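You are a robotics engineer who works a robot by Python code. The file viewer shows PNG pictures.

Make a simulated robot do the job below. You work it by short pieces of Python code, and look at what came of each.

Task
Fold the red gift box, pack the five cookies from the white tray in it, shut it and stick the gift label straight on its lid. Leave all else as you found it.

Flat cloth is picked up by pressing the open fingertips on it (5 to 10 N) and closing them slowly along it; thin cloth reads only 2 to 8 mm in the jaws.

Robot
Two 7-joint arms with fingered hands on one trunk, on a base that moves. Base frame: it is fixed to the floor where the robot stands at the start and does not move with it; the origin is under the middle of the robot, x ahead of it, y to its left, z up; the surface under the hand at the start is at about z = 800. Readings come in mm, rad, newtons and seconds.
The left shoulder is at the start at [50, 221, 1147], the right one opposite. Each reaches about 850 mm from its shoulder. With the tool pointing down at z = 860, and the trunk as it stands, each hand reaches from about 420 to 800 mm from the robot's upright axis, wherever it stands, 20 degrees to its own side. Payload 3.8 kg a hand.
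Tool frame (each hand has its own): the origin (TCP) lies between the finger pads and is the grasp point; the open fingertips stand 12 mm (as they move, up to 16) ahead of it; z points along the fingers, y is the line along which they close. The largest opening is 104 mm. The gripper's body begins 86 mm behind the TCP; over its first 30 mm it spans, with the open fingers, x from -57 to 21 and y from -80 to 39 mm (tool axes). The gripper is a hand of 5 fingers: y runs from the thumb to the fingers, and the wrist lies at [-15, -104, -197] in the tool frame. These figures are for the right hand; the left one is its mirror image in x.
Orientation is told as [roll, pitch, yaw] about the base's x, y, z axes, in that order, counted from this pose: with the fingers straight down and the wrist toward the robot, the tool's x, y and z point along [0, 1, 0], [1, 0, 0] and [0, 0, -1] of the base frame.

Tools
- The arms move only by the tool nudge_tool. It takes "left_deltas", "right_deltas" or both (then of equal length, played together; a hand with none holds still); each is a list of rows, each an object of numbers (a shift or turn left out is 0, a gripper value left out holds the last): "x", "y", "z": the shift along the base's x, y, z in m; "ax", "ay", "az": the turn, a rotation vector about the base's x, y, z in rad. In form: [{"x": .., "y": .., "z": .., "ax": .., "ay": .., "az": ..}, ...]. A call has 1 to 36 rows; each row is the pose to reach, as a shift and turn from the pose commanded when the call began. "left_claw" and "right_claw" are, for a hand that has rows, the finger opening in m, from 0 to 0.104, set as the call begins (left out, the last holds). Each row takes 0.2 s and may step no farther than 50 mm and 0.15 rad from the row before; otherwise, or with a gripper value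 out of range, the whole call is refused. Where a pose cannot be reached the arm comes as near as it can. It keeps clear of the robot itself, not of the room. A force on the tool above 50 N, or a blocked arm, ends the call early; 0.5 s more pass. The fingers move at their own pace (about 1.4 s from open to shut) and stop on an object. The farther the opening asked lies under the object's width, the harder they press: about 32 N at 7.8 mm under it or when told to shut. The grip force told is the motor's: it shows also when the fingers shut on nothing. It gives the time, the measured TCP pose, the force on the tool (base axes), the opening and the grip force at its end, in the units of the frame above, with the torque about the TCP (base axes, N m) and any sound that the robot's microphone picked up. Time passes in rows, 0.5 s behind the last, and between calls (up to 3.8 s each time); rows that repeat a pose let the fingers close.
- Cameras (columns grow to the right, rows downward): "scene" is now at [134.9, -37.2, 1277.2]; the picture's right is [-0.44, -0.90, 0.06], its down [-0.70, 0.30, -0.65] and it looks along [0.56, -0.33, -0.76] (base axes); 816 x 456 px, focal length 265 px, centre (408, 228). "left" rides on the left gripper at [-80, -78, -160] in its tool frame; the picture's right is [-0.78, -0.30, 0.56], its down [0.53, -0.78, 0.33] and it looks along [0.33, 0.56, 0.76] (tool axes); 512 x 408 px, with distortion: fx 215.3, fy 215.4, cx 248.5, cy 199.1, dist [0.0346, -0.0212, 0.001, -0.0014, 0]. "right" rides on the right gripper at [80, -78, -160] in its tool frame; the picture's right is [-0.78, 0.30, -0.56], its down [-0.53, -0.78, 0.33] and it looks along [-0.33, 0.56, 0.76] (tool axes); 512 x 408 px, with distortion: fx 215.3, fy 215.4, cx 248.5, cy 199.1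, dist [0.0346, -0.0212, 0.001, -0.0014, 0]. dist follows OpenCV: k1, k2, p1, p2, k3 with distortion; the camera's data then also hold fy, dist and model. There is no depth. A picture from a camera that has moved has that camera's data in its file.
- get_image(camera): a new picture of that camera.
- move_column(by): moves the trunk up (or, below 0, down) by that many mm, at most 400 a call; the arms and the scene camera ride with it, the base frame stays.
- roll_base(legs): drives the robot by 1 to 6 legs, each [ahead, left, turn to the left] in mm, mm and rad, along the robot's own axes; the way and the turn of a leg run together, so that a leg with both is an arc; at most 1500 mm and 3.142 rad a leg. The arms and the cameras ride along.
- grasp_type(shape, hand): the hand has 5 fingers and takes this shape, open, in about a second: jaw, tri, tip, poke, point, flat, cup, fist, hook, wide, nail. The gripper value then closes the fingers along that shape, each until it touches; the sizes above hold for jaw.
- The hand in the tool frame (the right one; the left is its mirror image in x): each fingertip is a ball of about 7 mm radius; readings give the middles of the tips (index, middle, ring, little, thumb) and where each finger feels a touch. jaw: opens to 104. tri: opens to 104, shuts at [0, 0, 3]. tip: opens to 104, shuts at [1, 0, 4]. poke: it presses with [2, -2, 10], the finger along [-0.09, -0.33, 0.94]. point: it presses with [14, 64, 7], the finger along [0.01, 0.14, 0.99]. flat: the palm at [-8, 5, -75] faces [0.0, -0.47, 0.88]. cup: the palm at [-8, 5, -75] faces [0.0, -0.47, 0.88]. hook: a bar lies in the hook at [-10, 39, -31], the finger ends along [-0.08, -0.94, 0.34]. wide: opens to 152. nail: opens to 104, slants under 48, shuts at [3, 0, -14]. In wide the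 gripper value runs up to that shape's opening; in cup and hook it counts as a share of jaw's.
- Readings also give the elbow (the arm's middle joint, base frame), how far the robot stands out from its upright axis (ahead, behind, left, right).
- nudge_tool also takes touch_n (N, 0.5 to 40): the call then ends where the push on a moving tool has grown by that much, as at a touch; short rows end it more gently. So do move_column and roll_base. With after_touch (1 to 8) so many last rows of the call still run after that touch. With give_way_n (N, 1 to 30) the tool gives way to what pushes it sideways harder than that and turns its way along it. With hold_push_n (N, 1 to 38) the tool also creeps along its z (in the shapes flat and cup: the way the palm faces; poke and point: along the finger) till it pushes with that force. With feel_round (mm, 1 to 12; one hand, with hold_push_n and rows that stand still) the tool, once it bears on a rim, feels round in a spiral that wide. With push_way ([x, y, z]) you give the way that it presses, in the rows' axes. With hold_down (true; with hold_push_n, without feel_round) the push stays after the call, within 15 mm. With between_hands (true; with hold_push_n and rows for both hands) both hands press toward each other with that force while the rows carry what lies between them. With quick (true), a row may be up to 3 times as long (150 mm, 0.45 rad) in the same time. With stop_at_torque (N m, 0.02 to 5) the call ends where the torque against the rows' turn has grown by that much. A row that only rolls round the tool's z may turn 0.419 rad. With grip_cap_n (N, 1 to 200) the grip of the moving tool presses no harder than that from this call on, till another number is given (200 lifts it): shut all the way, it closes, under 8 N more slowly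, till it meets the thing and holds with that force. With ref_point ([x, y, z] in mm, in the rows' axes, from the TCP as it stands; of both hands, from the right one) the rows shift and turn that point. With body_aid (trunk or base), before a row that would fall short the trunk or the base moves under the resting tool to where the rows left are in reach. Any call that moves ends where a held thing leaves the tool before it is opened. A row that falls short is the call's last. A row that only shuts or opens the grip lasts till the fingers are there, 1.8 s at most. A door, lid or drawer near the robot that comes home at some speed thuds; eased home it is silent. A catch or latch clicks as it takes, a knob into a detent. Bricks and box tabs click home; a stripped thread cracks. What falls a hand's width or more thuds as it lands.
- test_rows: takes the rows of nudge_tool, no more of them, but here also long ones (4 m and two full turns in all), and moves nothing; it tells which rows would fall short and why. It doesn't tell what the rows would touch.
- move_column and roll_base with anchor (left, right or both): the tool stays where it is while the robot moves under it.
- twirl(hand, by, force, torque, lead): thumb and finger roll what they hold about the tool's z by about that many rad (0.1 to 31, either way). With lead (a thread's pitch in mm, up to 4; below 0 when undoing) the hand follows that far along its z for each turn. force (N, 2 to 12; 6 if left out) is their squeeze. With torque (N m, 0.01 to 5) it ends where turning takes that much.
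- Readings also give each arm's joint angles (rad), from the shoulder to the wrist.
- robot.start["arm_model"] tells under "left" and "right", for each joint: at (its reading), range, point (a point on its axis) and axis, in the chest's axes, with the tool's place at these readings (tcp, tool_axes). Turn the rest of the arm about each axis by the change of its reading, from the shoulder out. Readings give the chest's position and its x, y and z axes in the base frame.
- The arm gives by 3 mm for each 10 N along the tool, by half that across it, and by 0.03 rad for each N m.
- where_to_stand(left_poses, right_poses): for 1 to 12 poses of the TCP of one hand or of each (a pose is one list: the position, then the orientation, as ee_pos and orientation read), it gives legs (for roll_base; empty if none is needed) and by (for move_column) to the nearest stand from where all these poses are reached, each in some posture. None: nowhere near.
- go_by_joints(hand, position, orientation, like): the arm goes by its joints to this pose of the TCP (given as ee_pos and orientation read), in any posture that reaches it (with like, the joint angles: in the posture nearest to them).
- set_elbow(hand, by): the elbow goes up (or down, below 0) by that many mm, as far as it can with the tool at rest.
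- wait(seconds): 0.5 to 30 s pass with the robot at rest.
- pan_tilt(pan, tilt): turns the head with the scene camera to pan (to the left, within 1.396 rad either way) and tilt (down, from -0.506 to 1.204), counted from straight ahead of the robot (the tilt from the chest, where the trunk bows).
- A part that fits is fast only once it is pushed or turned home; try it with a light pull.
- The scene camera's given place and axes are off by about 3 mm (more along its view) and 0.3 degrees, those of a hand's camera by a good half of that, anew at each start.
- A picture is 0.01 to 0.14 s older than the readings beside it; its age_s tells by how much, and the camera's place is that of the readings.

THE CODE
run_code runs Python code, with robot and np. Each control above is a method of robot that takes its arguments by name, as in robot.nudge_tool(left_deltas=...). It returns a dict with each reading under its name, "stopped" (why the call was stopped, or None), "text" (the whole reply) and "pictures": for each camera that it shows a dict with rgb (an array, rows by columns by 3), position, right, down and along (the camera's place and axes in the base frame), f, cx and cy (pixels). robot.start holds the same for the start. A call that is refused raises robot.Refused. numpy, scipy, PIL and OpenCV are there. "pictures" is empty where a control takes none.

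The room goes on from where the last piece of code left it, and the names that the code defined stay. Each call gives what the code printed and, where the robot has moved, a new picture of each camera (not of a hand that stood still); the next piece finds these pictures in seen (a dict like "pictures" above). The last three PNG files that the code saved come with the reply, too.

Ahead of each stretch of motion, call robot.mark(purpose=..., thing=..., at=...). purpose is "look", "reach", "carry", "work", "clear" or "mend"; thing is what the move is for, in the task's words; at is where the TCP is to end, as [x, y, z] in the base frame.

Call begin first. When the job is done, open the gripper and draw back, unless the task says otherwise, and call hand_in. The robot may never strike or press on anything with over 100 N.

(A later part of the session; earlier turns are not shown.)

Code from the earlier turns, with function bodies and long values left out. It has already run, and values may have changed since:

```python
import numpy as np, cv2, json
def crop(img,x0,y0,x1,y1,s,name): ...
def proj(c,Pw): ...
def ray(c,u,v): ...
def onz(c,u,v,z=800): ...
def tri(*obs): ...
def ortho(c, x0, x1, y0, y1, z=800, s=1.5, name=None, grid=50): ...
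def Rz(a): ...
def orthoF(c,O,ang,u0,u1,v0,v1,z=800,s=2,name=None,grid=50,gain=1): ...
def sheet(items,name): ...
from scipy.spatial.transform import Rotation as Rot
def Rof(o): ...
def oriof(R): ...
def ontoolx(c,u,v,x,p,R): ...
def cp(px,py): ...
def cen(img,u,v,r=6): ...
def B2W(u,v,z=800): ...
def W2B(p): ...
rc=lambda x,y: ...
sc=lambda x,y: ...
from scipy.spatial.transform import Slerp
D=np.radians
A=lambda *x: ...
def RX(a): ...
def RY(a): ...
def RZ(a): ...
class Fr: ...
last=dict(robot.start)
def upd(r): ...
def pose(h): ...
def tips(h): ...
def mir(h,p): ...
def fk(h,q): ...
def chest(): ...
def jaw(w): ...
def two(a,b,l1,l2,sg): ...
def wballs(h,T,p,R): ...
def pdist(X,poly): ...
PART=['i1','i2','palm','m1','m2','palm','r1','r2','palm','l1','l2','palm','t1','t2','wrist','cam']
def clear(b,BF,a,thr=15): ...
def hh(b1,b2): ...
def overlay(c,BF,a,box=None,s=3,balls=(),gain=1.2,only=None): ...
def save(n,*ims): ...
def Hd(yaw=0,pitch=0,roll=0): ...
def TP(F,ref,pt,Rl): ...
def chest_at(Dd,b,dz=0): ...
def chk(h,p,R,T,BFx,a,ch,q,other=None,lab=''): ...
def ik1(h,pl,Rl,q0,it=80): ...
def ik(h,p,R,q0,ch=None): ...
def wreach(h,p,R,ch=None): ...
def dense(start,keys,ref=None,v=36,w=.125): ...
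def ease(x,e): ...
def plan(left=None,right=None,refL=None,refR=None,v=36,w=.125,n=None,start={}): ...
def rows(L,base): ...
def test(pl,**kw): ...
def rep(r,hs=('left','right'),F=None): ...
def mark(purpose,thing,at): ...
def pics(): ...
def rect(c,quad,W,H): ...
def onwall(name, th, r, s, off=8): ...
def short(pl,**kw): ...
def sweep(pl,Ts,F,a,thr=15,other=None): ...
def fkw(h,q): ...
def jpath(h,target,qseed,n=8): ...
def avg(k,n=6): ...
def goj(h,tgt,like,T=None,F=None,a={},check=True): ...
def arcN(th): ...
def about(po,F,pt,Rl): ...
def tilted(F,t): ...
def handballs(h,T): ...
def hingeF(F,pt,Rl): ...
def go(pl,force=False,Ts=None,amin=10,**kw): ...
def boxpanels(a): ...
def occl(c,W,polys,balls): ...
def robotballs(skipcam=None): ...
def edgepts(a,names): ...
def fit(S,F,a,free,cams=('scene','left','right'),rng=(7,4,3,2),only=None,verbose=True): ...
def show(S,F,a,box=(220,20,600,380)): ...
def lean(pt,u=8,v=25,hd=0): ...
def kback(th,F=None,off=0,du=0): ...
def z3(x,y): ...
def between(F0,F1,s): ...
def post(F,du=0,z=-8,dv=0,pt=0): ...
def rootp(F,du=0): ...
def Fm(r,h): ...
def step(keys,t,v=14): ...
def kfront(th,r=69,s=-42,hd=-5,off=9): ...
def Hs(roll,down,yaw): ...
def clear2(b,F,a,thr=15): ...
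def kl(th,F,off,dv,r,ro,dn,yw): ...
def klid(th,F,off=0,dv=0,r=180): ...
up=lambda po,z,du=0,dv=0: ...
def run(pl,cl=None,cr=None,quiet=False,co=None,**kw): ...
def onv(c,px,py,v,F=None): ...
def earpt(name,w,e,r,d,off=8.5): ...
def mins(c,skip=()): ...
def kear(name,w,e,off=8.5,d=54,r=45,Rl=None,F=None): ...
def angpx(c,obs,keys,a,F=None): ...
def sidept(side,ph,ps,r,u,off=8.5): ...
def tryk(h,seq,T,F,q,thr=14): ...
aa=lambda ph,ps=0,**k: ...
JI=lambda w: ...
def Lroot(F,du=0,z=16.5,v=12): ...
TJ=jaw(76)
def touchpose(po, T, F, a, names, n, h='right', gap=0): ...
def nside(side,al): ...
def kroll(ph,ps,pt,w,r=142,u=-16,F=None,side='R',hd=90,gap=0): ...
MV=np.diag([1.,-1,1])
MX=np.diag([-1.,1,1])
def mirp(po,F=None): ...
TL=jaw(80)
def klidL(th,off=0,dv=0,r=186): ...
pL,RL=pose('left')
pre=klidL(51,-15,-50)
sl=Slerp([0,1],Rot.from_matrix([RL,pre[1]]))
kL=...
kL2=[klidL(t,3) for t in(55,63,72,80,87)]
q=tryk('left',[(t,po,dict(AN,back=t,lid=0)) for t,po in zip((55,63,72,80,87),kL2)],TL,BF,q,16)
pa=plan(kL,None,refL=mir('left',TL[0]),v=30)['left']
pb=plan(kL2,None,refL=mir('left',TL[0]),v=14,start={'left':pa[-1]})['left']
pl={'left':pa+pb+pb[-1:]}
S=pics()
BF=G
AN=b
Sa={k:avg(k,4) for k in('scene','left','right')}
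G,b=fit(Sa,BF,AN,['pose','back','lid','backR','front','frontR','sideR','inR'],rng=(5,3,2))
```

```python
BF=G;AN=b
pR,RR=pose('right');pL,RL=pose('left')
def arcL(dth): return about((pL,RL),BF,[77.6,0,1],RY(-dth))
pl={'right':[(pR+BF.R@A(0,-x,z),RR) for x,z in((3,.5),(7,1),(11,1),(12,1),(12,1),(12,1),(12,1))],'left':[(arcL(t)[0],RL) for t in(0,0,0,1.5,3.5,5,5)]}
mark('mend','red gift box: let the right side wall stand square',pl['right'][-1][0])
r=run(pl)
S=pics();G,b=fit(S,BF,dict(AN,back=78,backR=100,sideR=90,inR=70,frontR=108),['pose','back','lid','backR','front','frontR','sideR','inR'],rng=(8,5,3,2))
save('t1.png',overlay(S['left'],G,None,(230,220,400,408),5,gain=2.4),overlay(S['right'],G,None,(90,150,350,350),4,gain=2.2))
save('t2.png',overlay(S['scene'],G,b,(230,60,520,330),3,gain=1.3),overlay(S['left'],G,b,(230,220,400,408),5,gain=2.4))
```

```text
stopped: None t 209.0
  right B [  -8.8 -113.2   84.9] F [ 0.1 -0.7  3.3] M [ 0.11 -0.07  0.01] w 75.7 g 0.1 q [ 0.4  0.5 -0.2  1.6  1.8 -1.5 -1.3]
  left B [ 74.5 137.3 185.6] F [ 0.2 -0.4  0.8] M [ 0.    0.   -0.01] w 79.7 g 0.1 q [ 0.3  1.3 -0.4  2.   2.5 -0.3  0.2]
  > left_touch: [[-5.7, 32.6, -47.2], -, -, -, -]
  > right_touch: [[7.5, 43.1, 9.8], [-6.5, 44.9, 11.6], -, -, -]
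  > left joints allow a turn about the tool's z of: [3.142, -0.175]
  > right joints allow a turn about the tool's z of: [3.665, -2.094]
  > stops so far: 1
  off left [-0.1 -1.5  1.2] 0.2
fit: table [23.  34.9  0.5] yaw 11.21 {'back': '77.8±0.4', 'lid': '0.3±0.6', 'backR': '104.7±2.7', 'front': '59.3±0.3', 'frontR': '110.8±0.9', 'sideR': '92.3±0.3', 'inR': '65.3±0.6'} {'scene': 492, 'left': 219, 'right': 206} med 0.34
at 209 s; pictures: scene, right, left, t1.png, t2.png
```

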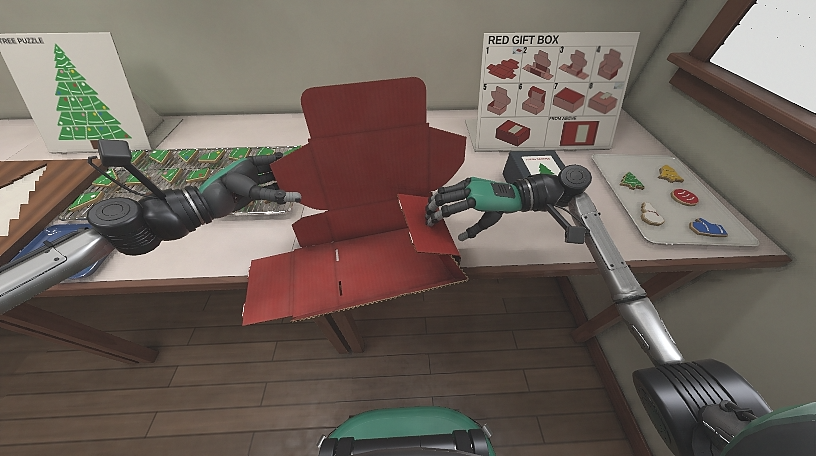

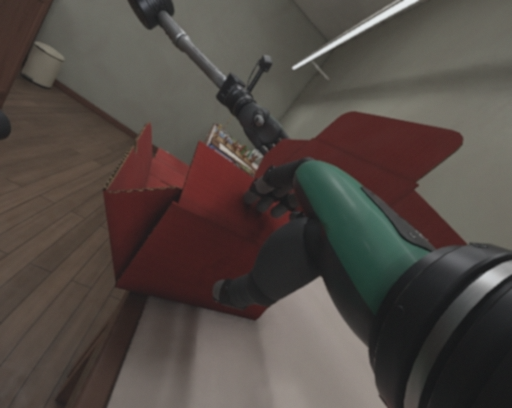

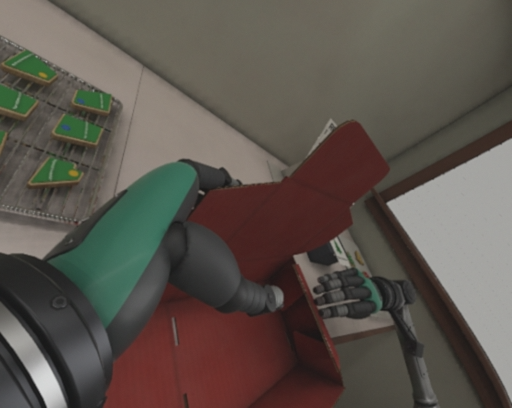

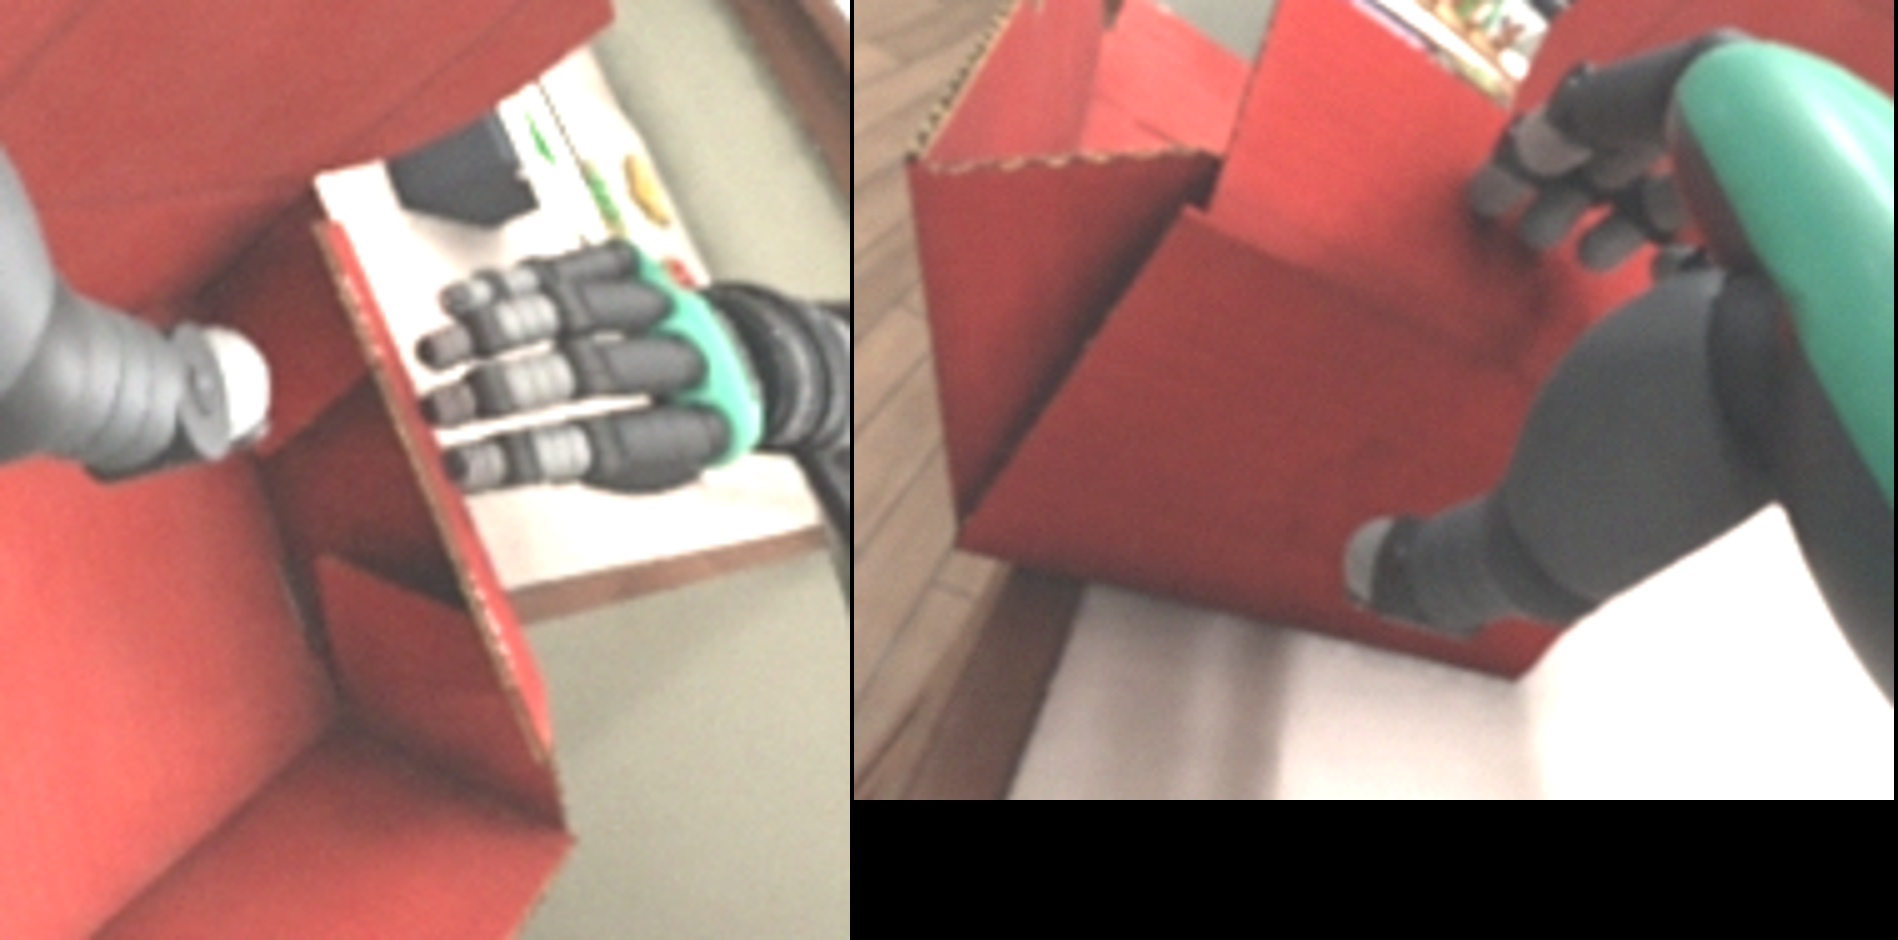

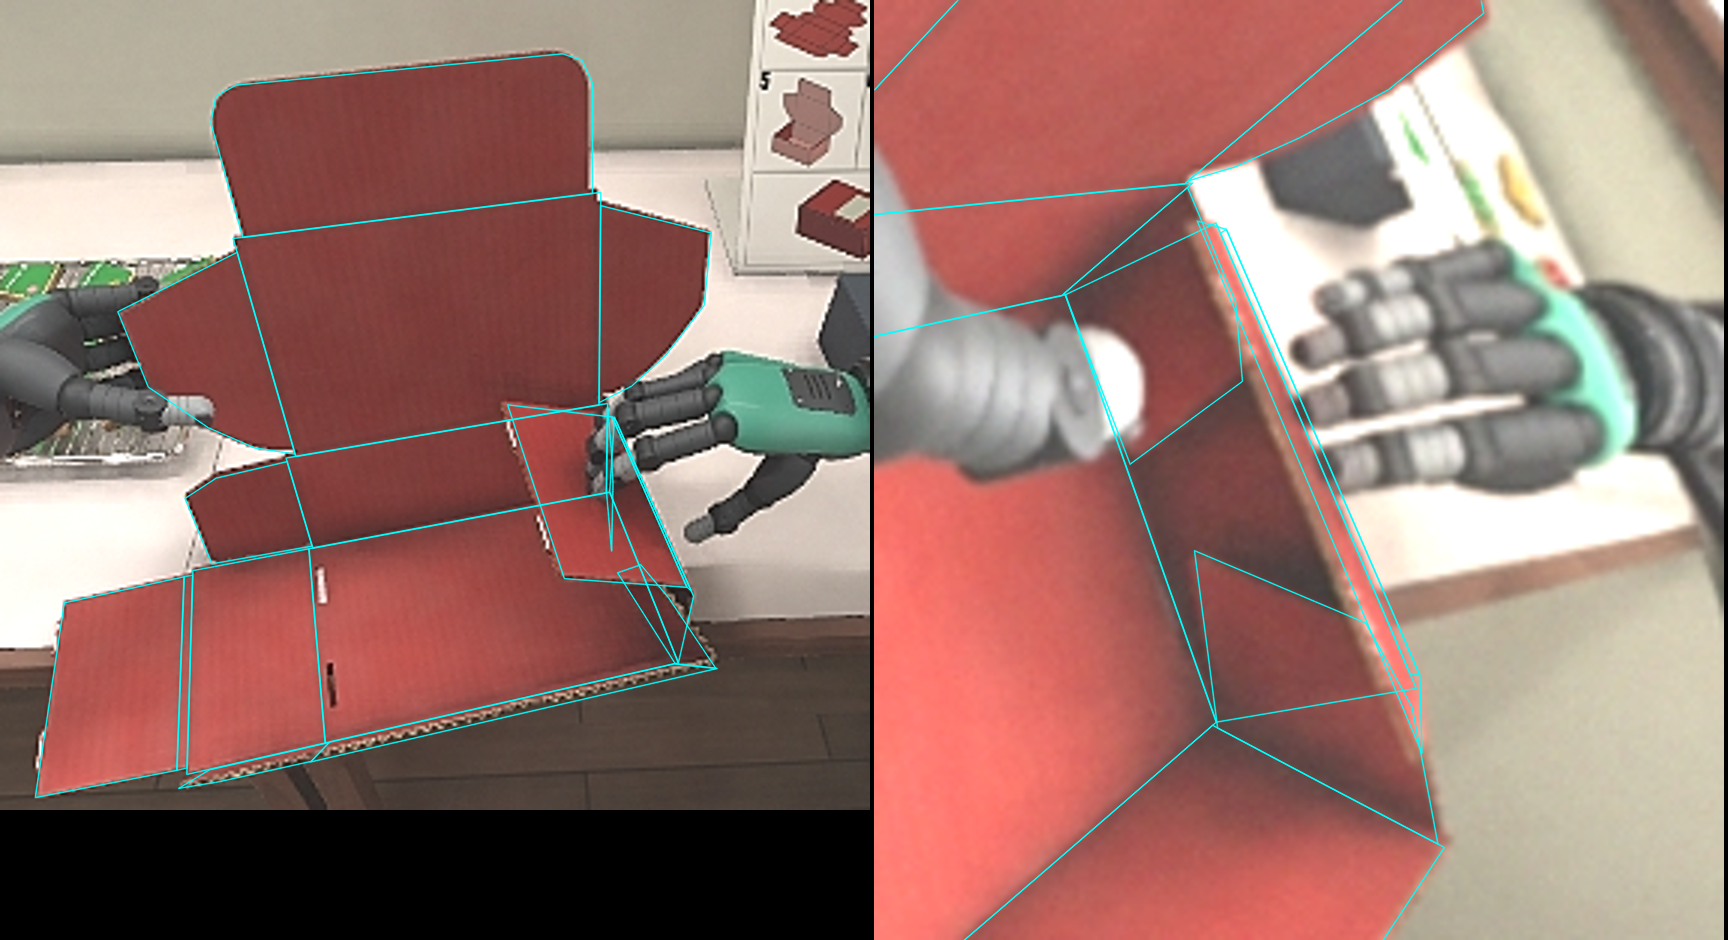

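```python
BF=G;AN=b
pR,RR=pose('right');pL,RL=pose('left');ti=pR+RR@tips('right')[0];print(BF.l(ti).round(1))
def movR(dv,dz,dp,du=0):
    p,R=about((pR,RR),BF,BF.l(ti),RX(-dp));return p+BF.R@A(du,dv,dz),R
kR=[movR(-2,-1,0),movR(-3,-2,0),movR(-3,-4,0),movR(-2,-7,0),movR(-1,-10,0),movR(0,-12,0),movR(0,-13,0)]
pl={'right':kR,'left':[(arcL(t)[0],RL) for t in(1,2.5,4,5,5.5,5.5,5.5)]}
mark('work','red gift box: catch the back ear under the right fold',pl['right'][-1][0])
r=run(pl)
S=pics();G,b=fit(S,BF,dict(AN,back=82,backR=95,sideR=90,inR=82,frontR=122),['pose','back','lid','backR','front','frontR','sideR','inR'],rng=(8,5,3,2))
save('t1.png',overlay(S['left'],G,None,(230,220,400,408),5,gain=2.4),overlay(S['right'],G,None,(90,150,350,350),4,gain=2.2))
save('t2.png',overlay(S['scene'],G,b,(230,60,520,330),3,gain=1.3),overlay(S['left'],G,b,(230,220,400,408),5,gain=2.4))
```

```text
[ -7.2 -77.  110.9]
stopped: None t 211.0
  right B [  -7.  -113.9   73.2] F [-0.9 -0.8  8.8] M [ 0.35 -0.11  0.03] w 77.7 g 0.0 q [ 0.4  0.4 -0.2  1.6  1.8 -1.5 -1.3]
  left B [ 62.1 135.6 184.7] F [ 0.4 -0.2  0. ] M [ 0.01  0.01 -0.05] w 78.9 g 0.1 q [ 0.1  1.2 -0.2  2.1  2.4 -0.3  0.2]
  > left_touch: [-, -, -, [43.0, 29.3, -41.8], -]
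  > right_touch: [[6.1, 42.7, 9.2], [-6.6, 47.6, 12.3], -, -, -]
  > left joints allow a turn about the tool's z of: [3.142, -0.175]
  > right joints allow a turn about the tool's z of: [3.84, -1.92]
  > stops so far: 1
  off right [0.9 0.2 1.3] 0.6
fit: table [22.6 34.8  0.5] yaw 11.71 {'back': '82.7±0.4', 'lid': '1.1±0.6', 'backR': '85.9±1.3', 'front': '61.4±0.3', 'frontR': '117.4±1.1', 'sideR': '93.5±0.3', 'inR': '74.1±0.7'} {'scene': 460, 'left': 246, 'right': 189} med 0.32
at 211 s; pictures: scene, right, left, t1.png, t2.png
```

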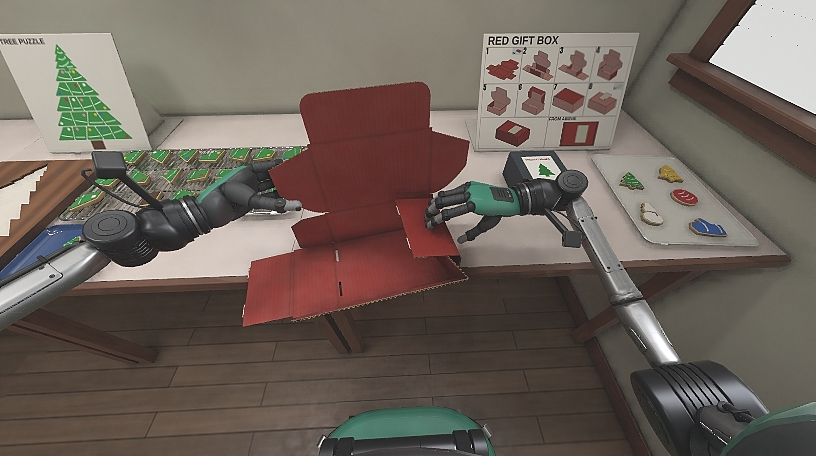

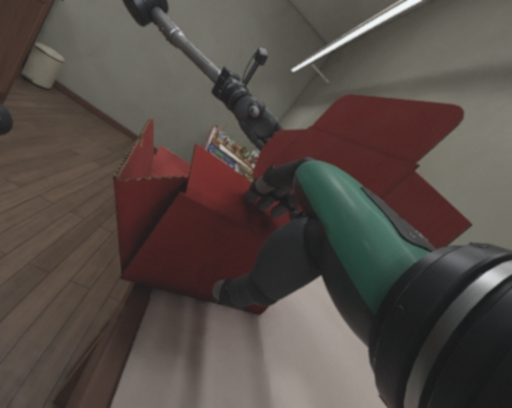

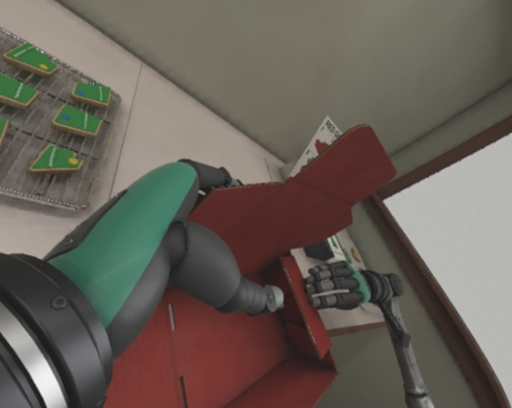

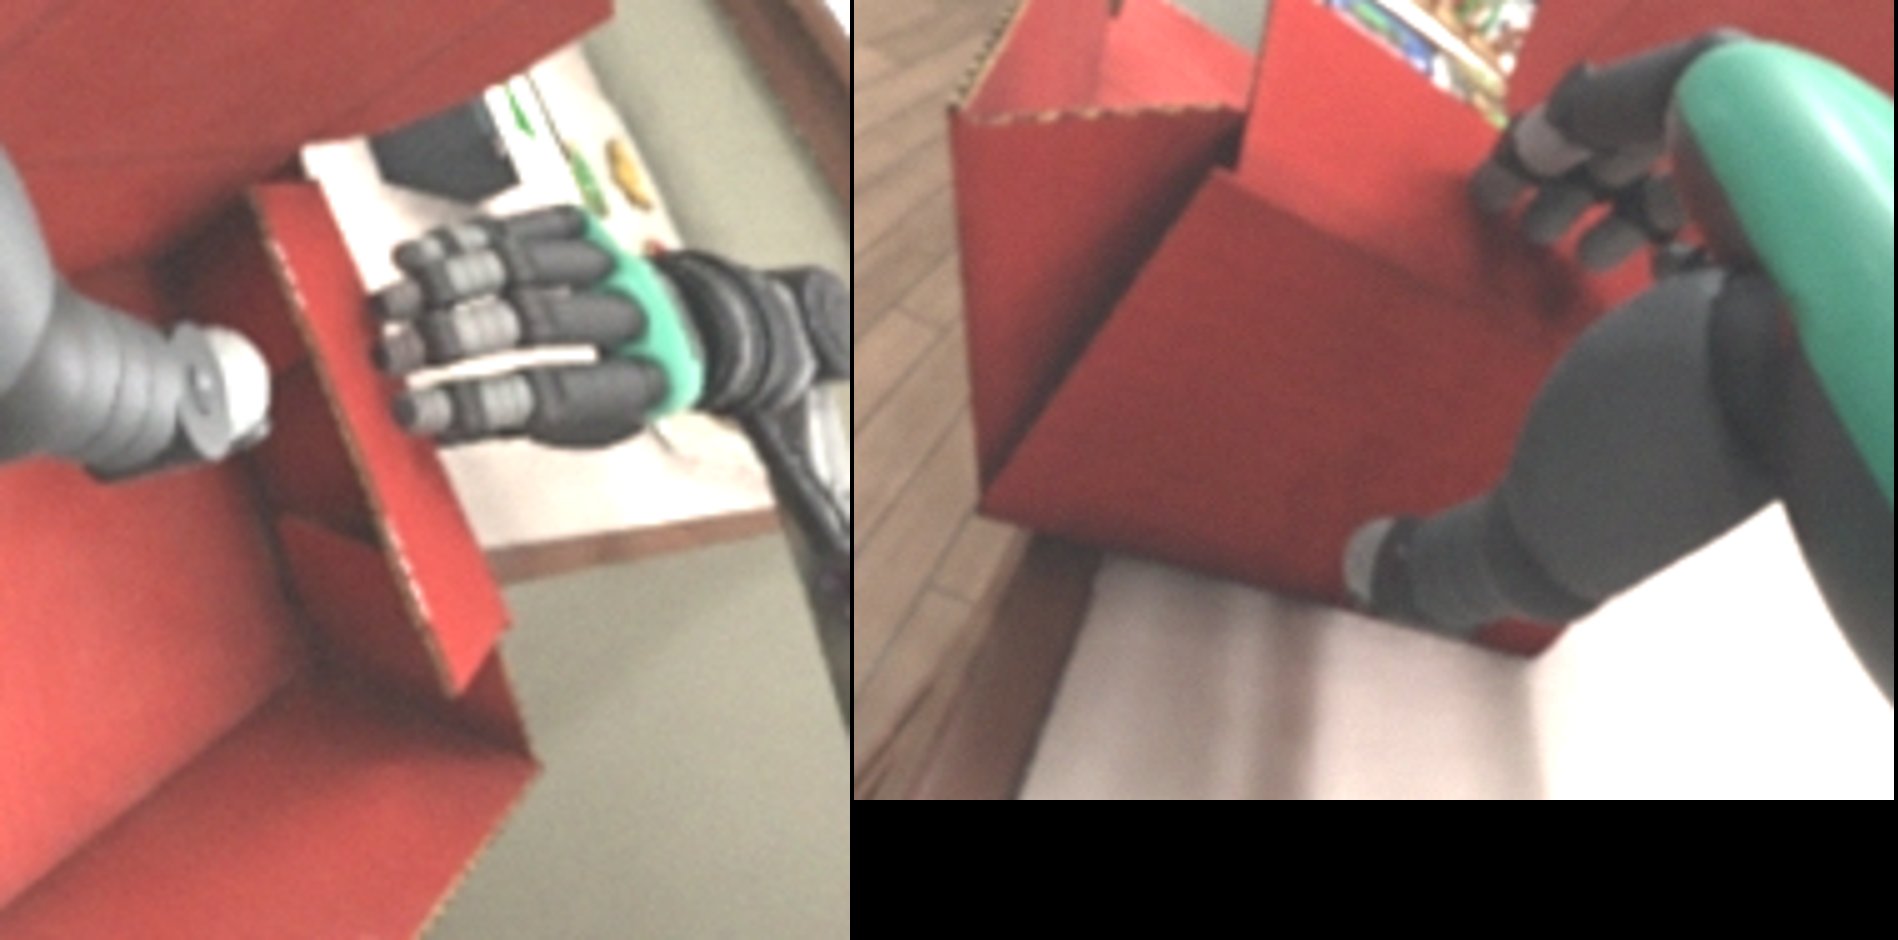

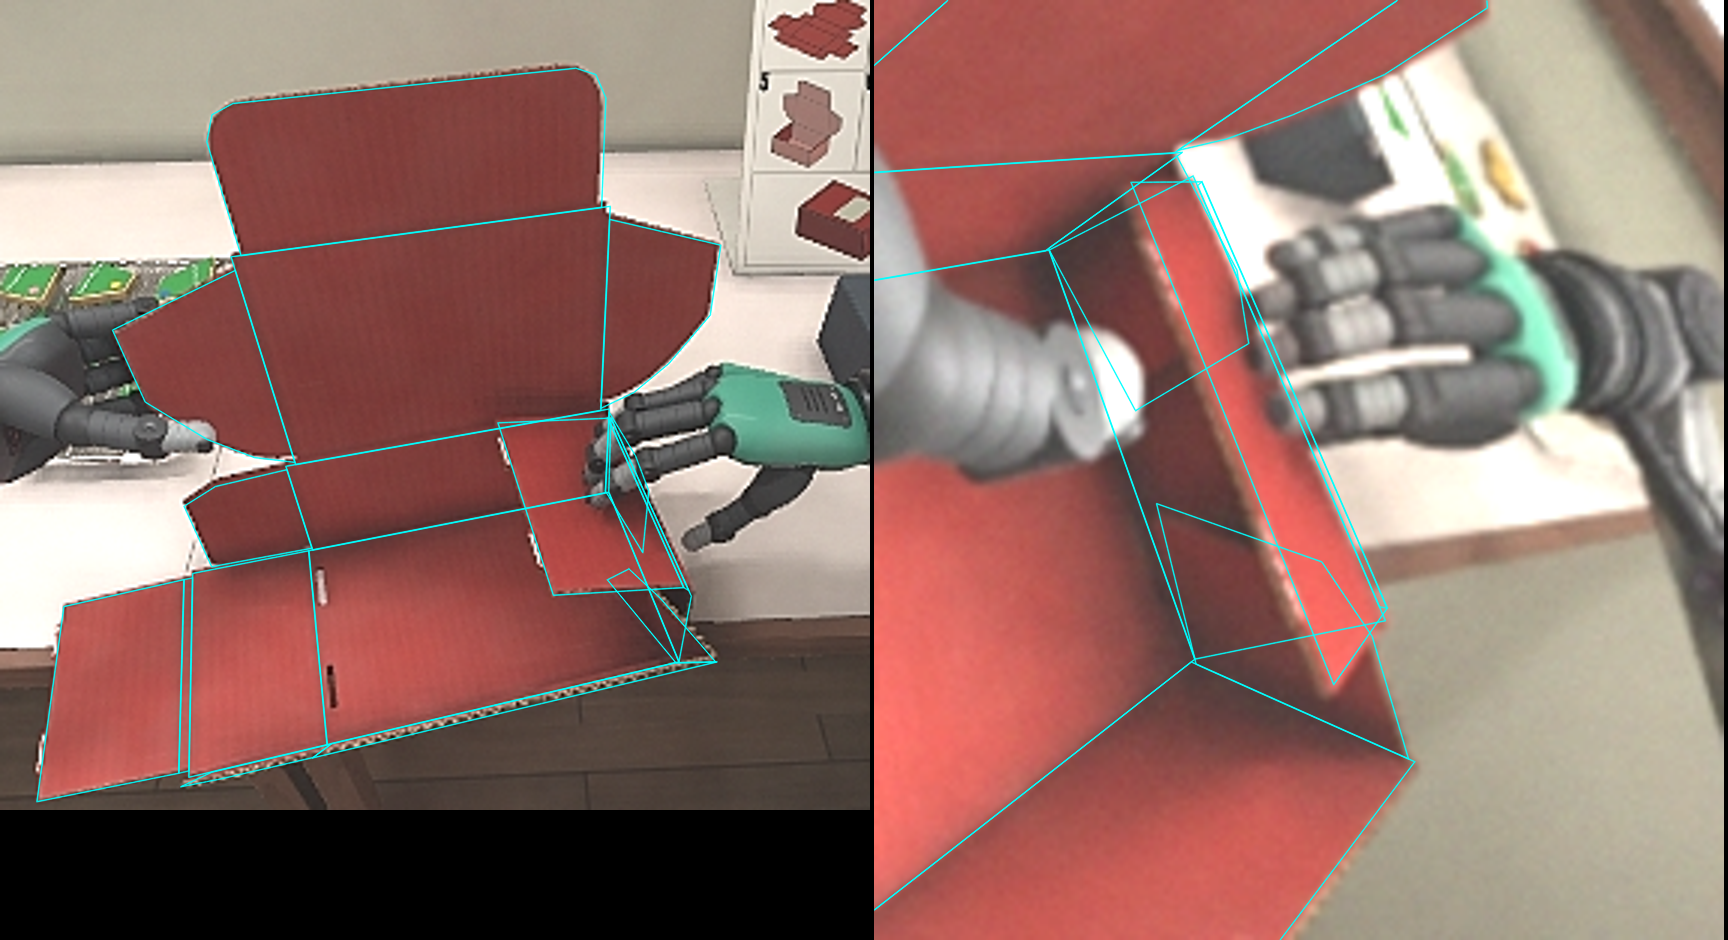

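```python
BF=G;AN=dict(b,backR=100)
pR,RR=pose('right');pL,RL=pose('left');ti=pR+RR@tips('right')[0]
TLt=mir('left',TL[4]);TLi=mir('left',TL[0])
def kfL(w,off=8.5,r=62,v=8,F=None): return TP(F or BF,TLt,onwall('front',w,r,v,off),Hd(-18,np.interp(w,[60,90],[26,10])))
pre=kfL(61,24,112,14)
sl=Slerp([0,1],Rot.from_matrix([RL,pre[1]]))
up=lambda po,z,du=0,dv=0:(po[0]+BF.R@A(du,dv,z),po[1])
print(BF.l(pL+tips('left')@RL.T).round())
kL=[up((pL,RL),-2,16,8),up((pL,RL),-4,30,40),up((pL,RL),-4,22,78),(BF.w([15,205,172]),sl(.2).as_matrix()),(BF.w([-62,120,155]),sl(.7).as_matrix()),pre,kfL(61,20,80,10),kfL(61,17,62,8)]
q=np.array(last['left_joint angles'])
q=tryk('left',[(i,po,dict(AN,back=77)) for i,po in enumerate(kL)]+[(w,kfL(w),dict(AN,front=w)) for w in(61,75,90)],TL,BF,q,16)
pa=plan(kL,None,refL=TLi,v=32)['left'];print(short({'left':pa}),sweep({'left':pa},{'left':TL},BF,dict(AN,back=77),14))
```

```text
[[109. 125. 186.]
 [110. 127. 170.]
 [110. 134. 154.]
 [110. 150. 142.]
 [ 15. 137. 189.]]
0 [ 0.1  1.2 -0.2  2.   2.3 -0.4  0.3] e 0 0.0 mg 0.5 wr 382 elb [-350.  510.  240.] {'dustL:i1': 1, 'dustL:i2': 0, 'dustL:m1': 10, 'dustL:m2': 2, 'dustL:r1': 14, 'dustL:r2': 6, 'dustL:l2': 8}
1 [ 0.   1.1 -0.1  1.9  2.3 -0.5  0.3] e 0 0.0 mg 0.58 wr 403 elb [-360.  500.  220.] {'dustL:i2': 14}
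2 [-0.1  1.1  0.1  1.9  2.3 -0.6  0.3] e 0 0.0 mg 0.57 wr 407 elb [-380.  500.  210.] {}
3 [-0.7  1.1  0.6  2.3  2.  -0.5  0.4] e 0 0.0 mg 0.25 wr 318 elb [-450.  510.  250.] {}
4 [-0.6  2.   0.3  2.5  0.1 -0.6  2.2] e 71 0.11 mg 0.02 wr 171 elb [-270.  510.  420.] {}
5 [-1.1  2.5  1.   2.5  0.4 -1.4  2. ] e 68 0.15 mg 0.02 wr 249 elb [-130.  390.  420.] {'inR:i2': 15}
6 [-1.1  2.5  0.9  2.5  0.3 -1.4  2.1] e 60 0.15 mg 0.02 wr 271 elb [-130.  390.  410.] {'front:t2': 12, 'inR:i2': -1, 'inR:m2': 14}
7 [-1.1  2.5  0.8  2.5  0.2 -1.3  2.1] e 58 0.14 mg 0.02 wr 284 elb [-130.  390.  410.] {'front:t2': 6, 'inR:i1': 9, 'inR:i2': -3, 'inR:m2': 13}
61 [-1.1  2.5  0.9  2.5  0.2 -1.4  2.1] e 54 0.13 mg 0.02 wr 284 elb [-130.  390.  410.] {'front:t2': -3, 'inR:i1': 13, 'inR:i2': -4, 'inR:m2': 12}
75 [-1.1  2.5  0.9  2.5  0.4 -1.3  2.1] e 41 0.09 mg 0.02 wr 292 elb [-130.  390.  410.] {'front:t2': 0, 'inR:i1': 10, 'inR:i2': -4, 'inR:m2': 10}
90 [-1.1  2.5  1.   2.4  0.6 -1.2  2. ] e 33 0.07 mg 0.02 wr 312 elb [-130.  390.  420.] {'front:t2': 0, 'inR:i1': 2, 'inR:i2': -5, 'inR:m1': 12, 'inR:m2': 8}
N=19 left hand would fall short: row 9, 10, 11, 12, 13, 14, 15, 16, 17, 18, 19 (row 9: joint 4 at its end (1 is at the shoulder); short by 11.0 mm and 0.07 rad; another posture of the arm reaches the last pose; with body_aid the robot looks for a place from which t {'l:dustL': (-4, 'i2', 0), 'hands': (50, 'i2', 'i2', 18), 'l:inR': (-2, 'i2', 17), 'l:front': (7, 't2', 18)}
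at 211 s; pictures: scene
```

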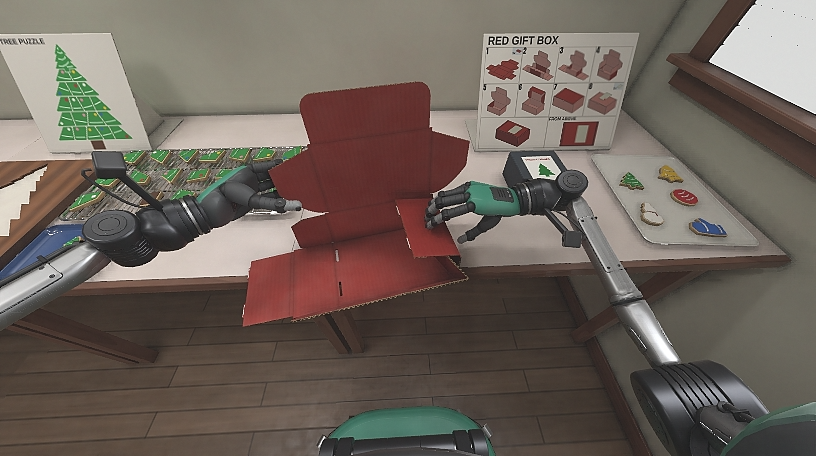

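```python
def HsL(ro,dn,yw): return MV@Hs(ro,dn,yw)@MX
def nfront(w): return A(-np.sin(D(w)),0,-np.cos(D(w)))
def kf2(w,Rl,gap=0,r=66,v=-48,F=None):
    F=F or BF;po=TP(F,TLi,onwall('front',w,r,v,40),Rl);return touchpose(po,TL,F,dict(front=w),('front','frontL'),nfront(w),'left',gap)
for nm,Rl in [('hs',HsL(20,10,0)),('hs2',HsL(40,15,5)),('pd',Hd(-80,55)),('pd2',Hd(-70,45))]:
    print(nm);pre=kf2(61,Rl,14);sl=Slerp([0,1],Rot.from_matrix([RL,pre[1]]))
    kL=[up((pL,RL),-2,16,8),up((pL,RL),-4,30,40),up((pL,RL),-4,22,78),(BF.w([10,215,160]),sl(.3).as_matrix()),(BF.w([-100,170,135]),sl(.7).as_matrix()),up(pre,40,-10,70),pre]
    q=np.array(last['left_joint angles'])
    q=tryk('left',[(i,po,dict(AN,back=77)) for i,po in enumerate(kL)][3:]+[(w,kf2(w,Rl),dict(AN,front=w)) for w in(61,90)],TL,BF,q,8)
```

```text
hs
3 [-0.6  0.9  0.4  2.1  2.4 -0.6 -0. ] e 0 0.0 mg 0.37 wr 351 elb [-470.  480.  200.] {}
4 [-0.8  0.4  0.4  2.4  2.2 -0.7 -0.4] e 0 0.0 mg 0.11 wr 281 elb [-570.  370.  180.] {}
5 [-0.9  0.  -0.2  2.3  2.  -0.7 -1. ] e 0 0.0 mg 0.25 wr 319 elb [-610.  240.  180.] {'front:r1': 7, 'front:r2': 7}
6 [-0.7 -0.1 -0.3  2.   2.  -0.6 -1.2] e 0 0.0 mg 0.33 wr 378 elb [-580.  210.  140.] {}
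61 [-0.7 -0.  -0.3  2.   2.  -0.6 -1.1] e 0 0.0 mg 0.37 wr 374 elb [-570.  220.  130.] {'front:i1': 4, 'front:i2': 4, 'front:m1': 0, 'front:m2': 1, 'front:r1': 3, 'front:r2': 3}
90 [-0.6  0.  -0.4  2.1  2.  -0.5 -1. ] e 0 0.0 mg 0.42 wr 363 elb [-550.  240.  120.] {'front:m1': 6, 'front:m2': 6, 'front:r1': 0, 'front:r2': 1, 'front:l1': 0, 'front:l2': 1}
hs2
3 [-0.5  0.8  0.4  2.2  2.3 -0.6 -0.2] e 0 0.0 mg 0.36 wr 347 elb [-470.  460.  190.] {}
4 [-0.8  0.2  0.3  2.4  2.2 -0.8 -0.7] e 0 0.0 mg 0.14 wr 289 elb [-580.  310.  160.] {}
5 [-0.8 -0.2 -0.1  2.1  2.2 -1.  -1.5] e 0 0.0 mg 0.22 wr 366 elb [-590.  180.  170.] {'front:r1': 5, 'front:r2': 5, 'front:l1': 8}
6 [-0.7 -0.2 -0.2  1.8  2.2 -0.9 -1.7] e 0 0.0 mg 0.17 wr 425 elb [-560.  170.  140.] {}
61 [-0.6 -0.2 -0.3  1.9  2.2 -0.8 -1.7] e 0 0.0 mg 0.21 wr 421 elb [-550.  180.  130.] {'front:m1': 2, 'front:m2': 3, 'front:r1': 0, 'front:r2': 1, 'front:l1': 4, 'front:l2': 4}
90 [-0.6 -0.2 -0.3  1.9  2.2 -0.8 -1.6] e 0 0.0 mg 0.25 wr 408 elb [-550.  190.  120.] {'front:r1': 4, 'front:r2': 4, 'front:l1': 1, 'front:l2': 0}
pd
3 [-0.4  0.8  0.4  2.1  2.3 -0.8 -0.4] e 0 0.0 mg 0.46 wr 372 elb [-450.  460.  180.] {}
4 [-0.6  0.5  0.4  2.3  2.1 -1.  -1. ] e 0 0.0 mg 0.21 wr 308 elb [-520.  380.  140.] {}
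5 [-0.7  0.2 -0.   2.2  1.8 -1.1 -1.8] e 0 0.0 mg 0.3 wr 331 elb [-560.  300.  130.] {}
6 [-0.5  0.1 -0.2  2.   1.7 -1.  -1.8] e 0 0.0 mg 0.49 wr 380 elb [-520.  270.  100.] {}
61 [-0.5  0.1 -0.2  2.   1.7 -0.9 -1.8] e 0 0.0 mg 0.49 wr 379 elb [-510.  280.  100.] {'front:l1': 0, 'front:l2': 0, 'front:palm': 2}
90 [-0.4  0.2 -0.2  2.1  1.7 -0.9 -1.6] e 0 0.0 mg 0.42 wr 362 elb [-490.  290.   90.] {'front:l2': 0}
pd2
3 [-0.5  0.9  0.4  2.1  2.3 -0.7 -0.3] e 0 0.0 mg 0.41 wr 360 elb [-450.  480.  200.] {}
4 [-0.7  0.6  0.5  2.4  2.  -0.8 -0.9] e 0 0.0 mg 0.07 wr 270 elb [-540.  410.  170.] {}
5 [-0.8  0.3 -0.1  2.4  1.6 -0.7 -1.6] e 0 0.0 mg 0.09 wr 275 elb [-580.  330.  170.] {}
6 [-0.6  0.3 -0.3  2.2  1.5 -0.6 -1.6] e 0 0.0 mg 0.28 wr 328 elb [-540.  310.  130.] {}
61 [-0.6  0.3 -0.3  2.2  1.4 -0.6 -1.5] e 0 0.0 mg 0.28 wr 326 elb [-530.  320.  120.] {'front:l1': 0, 'front:l2': 0}
90 [-0.4  0.3 -0.3  2.3  1.3 -0.6 -1.2] e 0 0.0 mg 0.21 wr 309 elb [-500.  320.  100.] {'front:l2': 0}
at 211 s; pictures: none, as the robot has not moved
```

```python
def kf3(w,gap=0,F=None): return kf2(w,HsL(np.interp(w,[60,90],[22,-3]),10,2),gap,r=78,v=-52,F=F)
pre=kf3(61,9);sl=Slerp([0,1],Rot.from_matrix([RL,pre[1]]))
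kL=[up((pL,RL),-2,18,8),up((pL,RL),-4,32,40),up((pL,RL),-4,24,78),(BF.w([10,220,158]),sl(.3).as_matrix()),(BF.w([-105,190,132]),sl(.7).as_matrix()),up(pre,26,-22,85),up(pre,4,-10,22),pre]
pa=[(pL,RL)]*2+plan(kL,None,refL=TLi,v=32)['left']
pr=[movR(-2,.3,0),movR(-4,.6,0)]+[movR(-5,1,0)]*(len(pa)-2)
pl={'left':pa,'right':pr};print(short(pl),sweep({'left':pa[3:]},{'left':TL},BF,dict(AN,back=77),14))
mark('reach','red gift box: front wall',pa[-1][0])
r=go(pl,Ts={'left':TL,'right':TJ})
S=pics();G,b=fit(S,BF,dict(AN,back=77,backR=95),['pose','back','lid','front','frontR','sideR','inR'],rng=(8,5,3,2))
save('t1.png',overlay(S['left'],G,None,(130,60,430,360),3,gain=2.2),overlay(S['right'],G,None,(90,130,350,350),4,gain=2.2))
save('t2.png',overlay(S['scene'],G,b,(230,60,520,330),4,gain=1.3))
```

```text
N=22 left hand would fall short: row 21, 22 (row 21: the arm would meet the robot's body; short by 31.0 mm and 0.0 rad; the last pose is in reach with the trunk moved by -50.0 mm; with body_aid the robot looks for a place from which the rows are in reach) {'hands': (127, 'i2', 'i2', 18), 'l:dustL': (14, 'i2', 1), 'l:frontL': (3, 'l2', 11), 'l:front': (9, 'r2', 12)}
Traceback (most recent call last):
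  File "code109", line 9, in <module>
    r=go(pl,Ts={'left':TL,'right':TJ})
  File "code43", line 4, in go
    if 'every row' not in s and not force: raise Exception('not run: '+s)
                                           ^^^^^^^^^^^^^^^^^^^^^^^^^^^^^^
Exception: not run: N=22 left hand would fall short: row 21, 22 (row 21: the arm would meet the robot's body; short by 31.0 mm and 0.0 rad; the last pose is in reach with the trunk moved by -50.0 mm; with body_aid the robot looks for a place from which the rows are in reach)
at 211 s; pictures: scene
```

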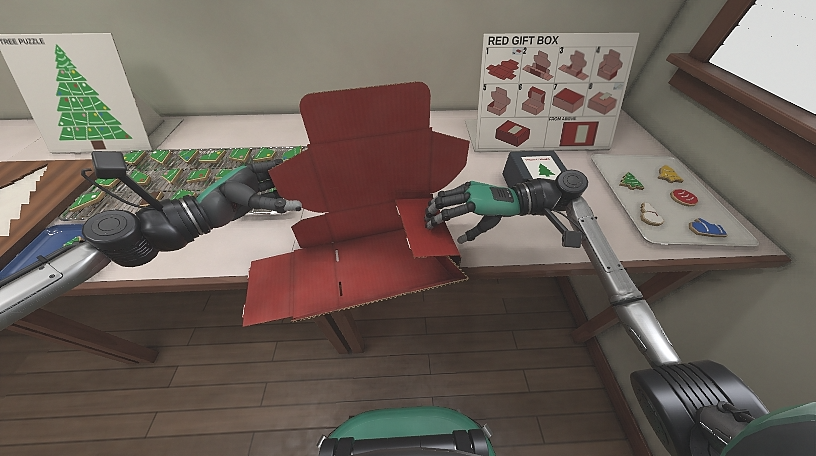

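```python
def kf3(w,gap=0,F=None,v=-62): return kf2(w,Hd(-78,50),gap,r=np.interp(w,[60,90],[40,52]),v=v,F=F)
for w in (61,75,90):
    po=kf3(w);b_=wballs('left',TL,*po);X=BF.l(b_[:,:3]);d=pdist(X,boxpanels(dict(front=w))['front'])-b_[:,3];i=d.argmin();print(w,PART[int(b_[i,4])],X[i].round(),clear2(b_,BF,dict(AN,front=w),10),round(wreach('left',*po)))
pre=kf3(61,9);sl=Slerp([0,1],Rot.from_matrix([RL,pre[1]]))
kL=[up((pL,RL),-2,18,8),up((pL,RL),-4,32,40),up((pL,RL),-4,24,78),(BF.w([10,220,160]),sl(.3).as_matrix()),(BF.w([-125,185,135]),sl(.75).as_matrix()),up(pre,30,-20,75),up(pre,4,-10,20),pre]
pa=[(pL,RL)]*2+plan(kL,None,refL=TLi,v=32)['left']
pr=[movR(-2,.3,0),movR(-4,.6,0)]+[movR(-5,1,0)]*(len(pa)-2)
pl={'left':pa,'right':pr};print(short(pl),sweep({'left':pa[3:]},{'left':TL},BF,dict(AN,back=77),14))
```

```text
61 l1 [-114.  -12.   45.] {'front:l1': 0, 'front:l2': 1, 'front:palm': 2} 385
75 l1 [-107.  -12.   70.] {'front:l1': 0, 'front:l2': 0, 'front:palm': 3} 366
90 l2 [-86. -36.  66.] {'front:l1': 6, 'front:l2': 0, 'front:palm': 9} 355
N=25 every row is in reach {'hands': (128, 'l1', 'i2', 21), 'l:front': (10, 'l2', 16)}
at 211 s; pictures: scene
```

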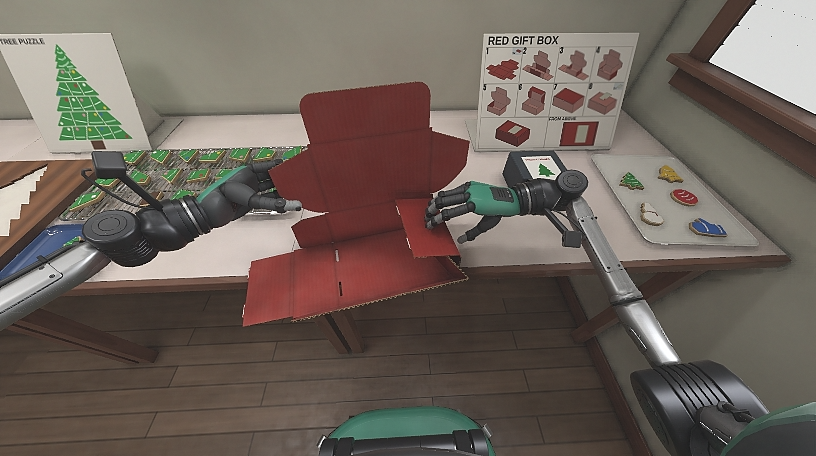

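```python
def kf3(w,gap=0,F=None,v=-66): return kf2(w,Hd(-78,50),gap,r=np.interp(w,[60,75,90],[58,46,52]),v=v,F=F)
pre=kf3(61,8);sl=Slerp([0,1],Rot.from_matrix([RL,pre[1]]))
kL=[up((pL,RL),-2,18,8),up((pL,RL),-4,32,40),up((pL,RL),-4,24,78),(BF.w([10,220,160]),sl(.3).as_matrix()),(BF.w([-125,185,135]),sl(.75).as_matrix()),up(pre,26,-20,70),up(pre,4,-10,20),pre]
pa=[(pL,RL)]*2+plan(kL,None,refL=TLi,v=34)['left']
pr=[movR(-2,.3,0),movR(-4,.6,0)]+[movR(-5,1,0)]*(len(pa)-2)
pl={'left':pa,'right':pr}
mark('reach','red gift box: front wall',pa[-1][0])
r=go(pl,Ts={'left':TL,'right':TJ})
S=pics();G,b=fit(S,BF,dict(AN,back=77,backR=95),['pose','back','lid','front','frontR','sideR','inR'],rng=(8,5,3,2))
save('t1.png',overlay(S['left'],G,None,(30,60,330,360),3,gain=2.2),overlay(S['right'],G,None,(90,130,350,350),4,gain=2.2))
save('t2.png',overlay(S['scene'],G,b,(230,60,520,350),4,gain=1.3))
```

```text
stopped: None t 216.5
  left B [-171.7  -33.8  -17.2] F [-0.3 -0.1 -0.1] M [-0.04  0.01  0.  ] w 79.2 g 0.1 q [-0.5  0.2 -0.3  2.1  1.6 -0.8 -1.7]
  right B [  -6.9 -119.6   74.8] F [0.7 0.9 8.3] M [ 0.32 -0.06 -0.01] w 75.9 g 0.1 q [ 0.4  0.5 -0.2  1.6  1.8 -1.5 -1.3]
  > right_touch: [[5.8, 42.1, 9.0], [-7.1, 44.0, 11.2], -, -, -]
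  > left joints allow a turn about the tool's z of: [4.887, -0.698]
  > right joints allow a turn about the tool's z of: [3.84, -1.92]
  > stops so far: 1
  off left [-0.4 -1.   1.5] 0.1
fit: table [22.5 34.7  0.5] yaw 11.78 {'back': '81.9±0.4', 'lid': '-1.3±0.6', 'front': '59.9±0.3', 'frontR': '115.5±1.3', 'sideR': '91.0±0.4', 'inR': '76.5±0.5'} {'scene': 490, 'left': 34, 'right': 222} med 0.42
at 216 s; pictures: scene, right, left, t1.png, t2.png
```

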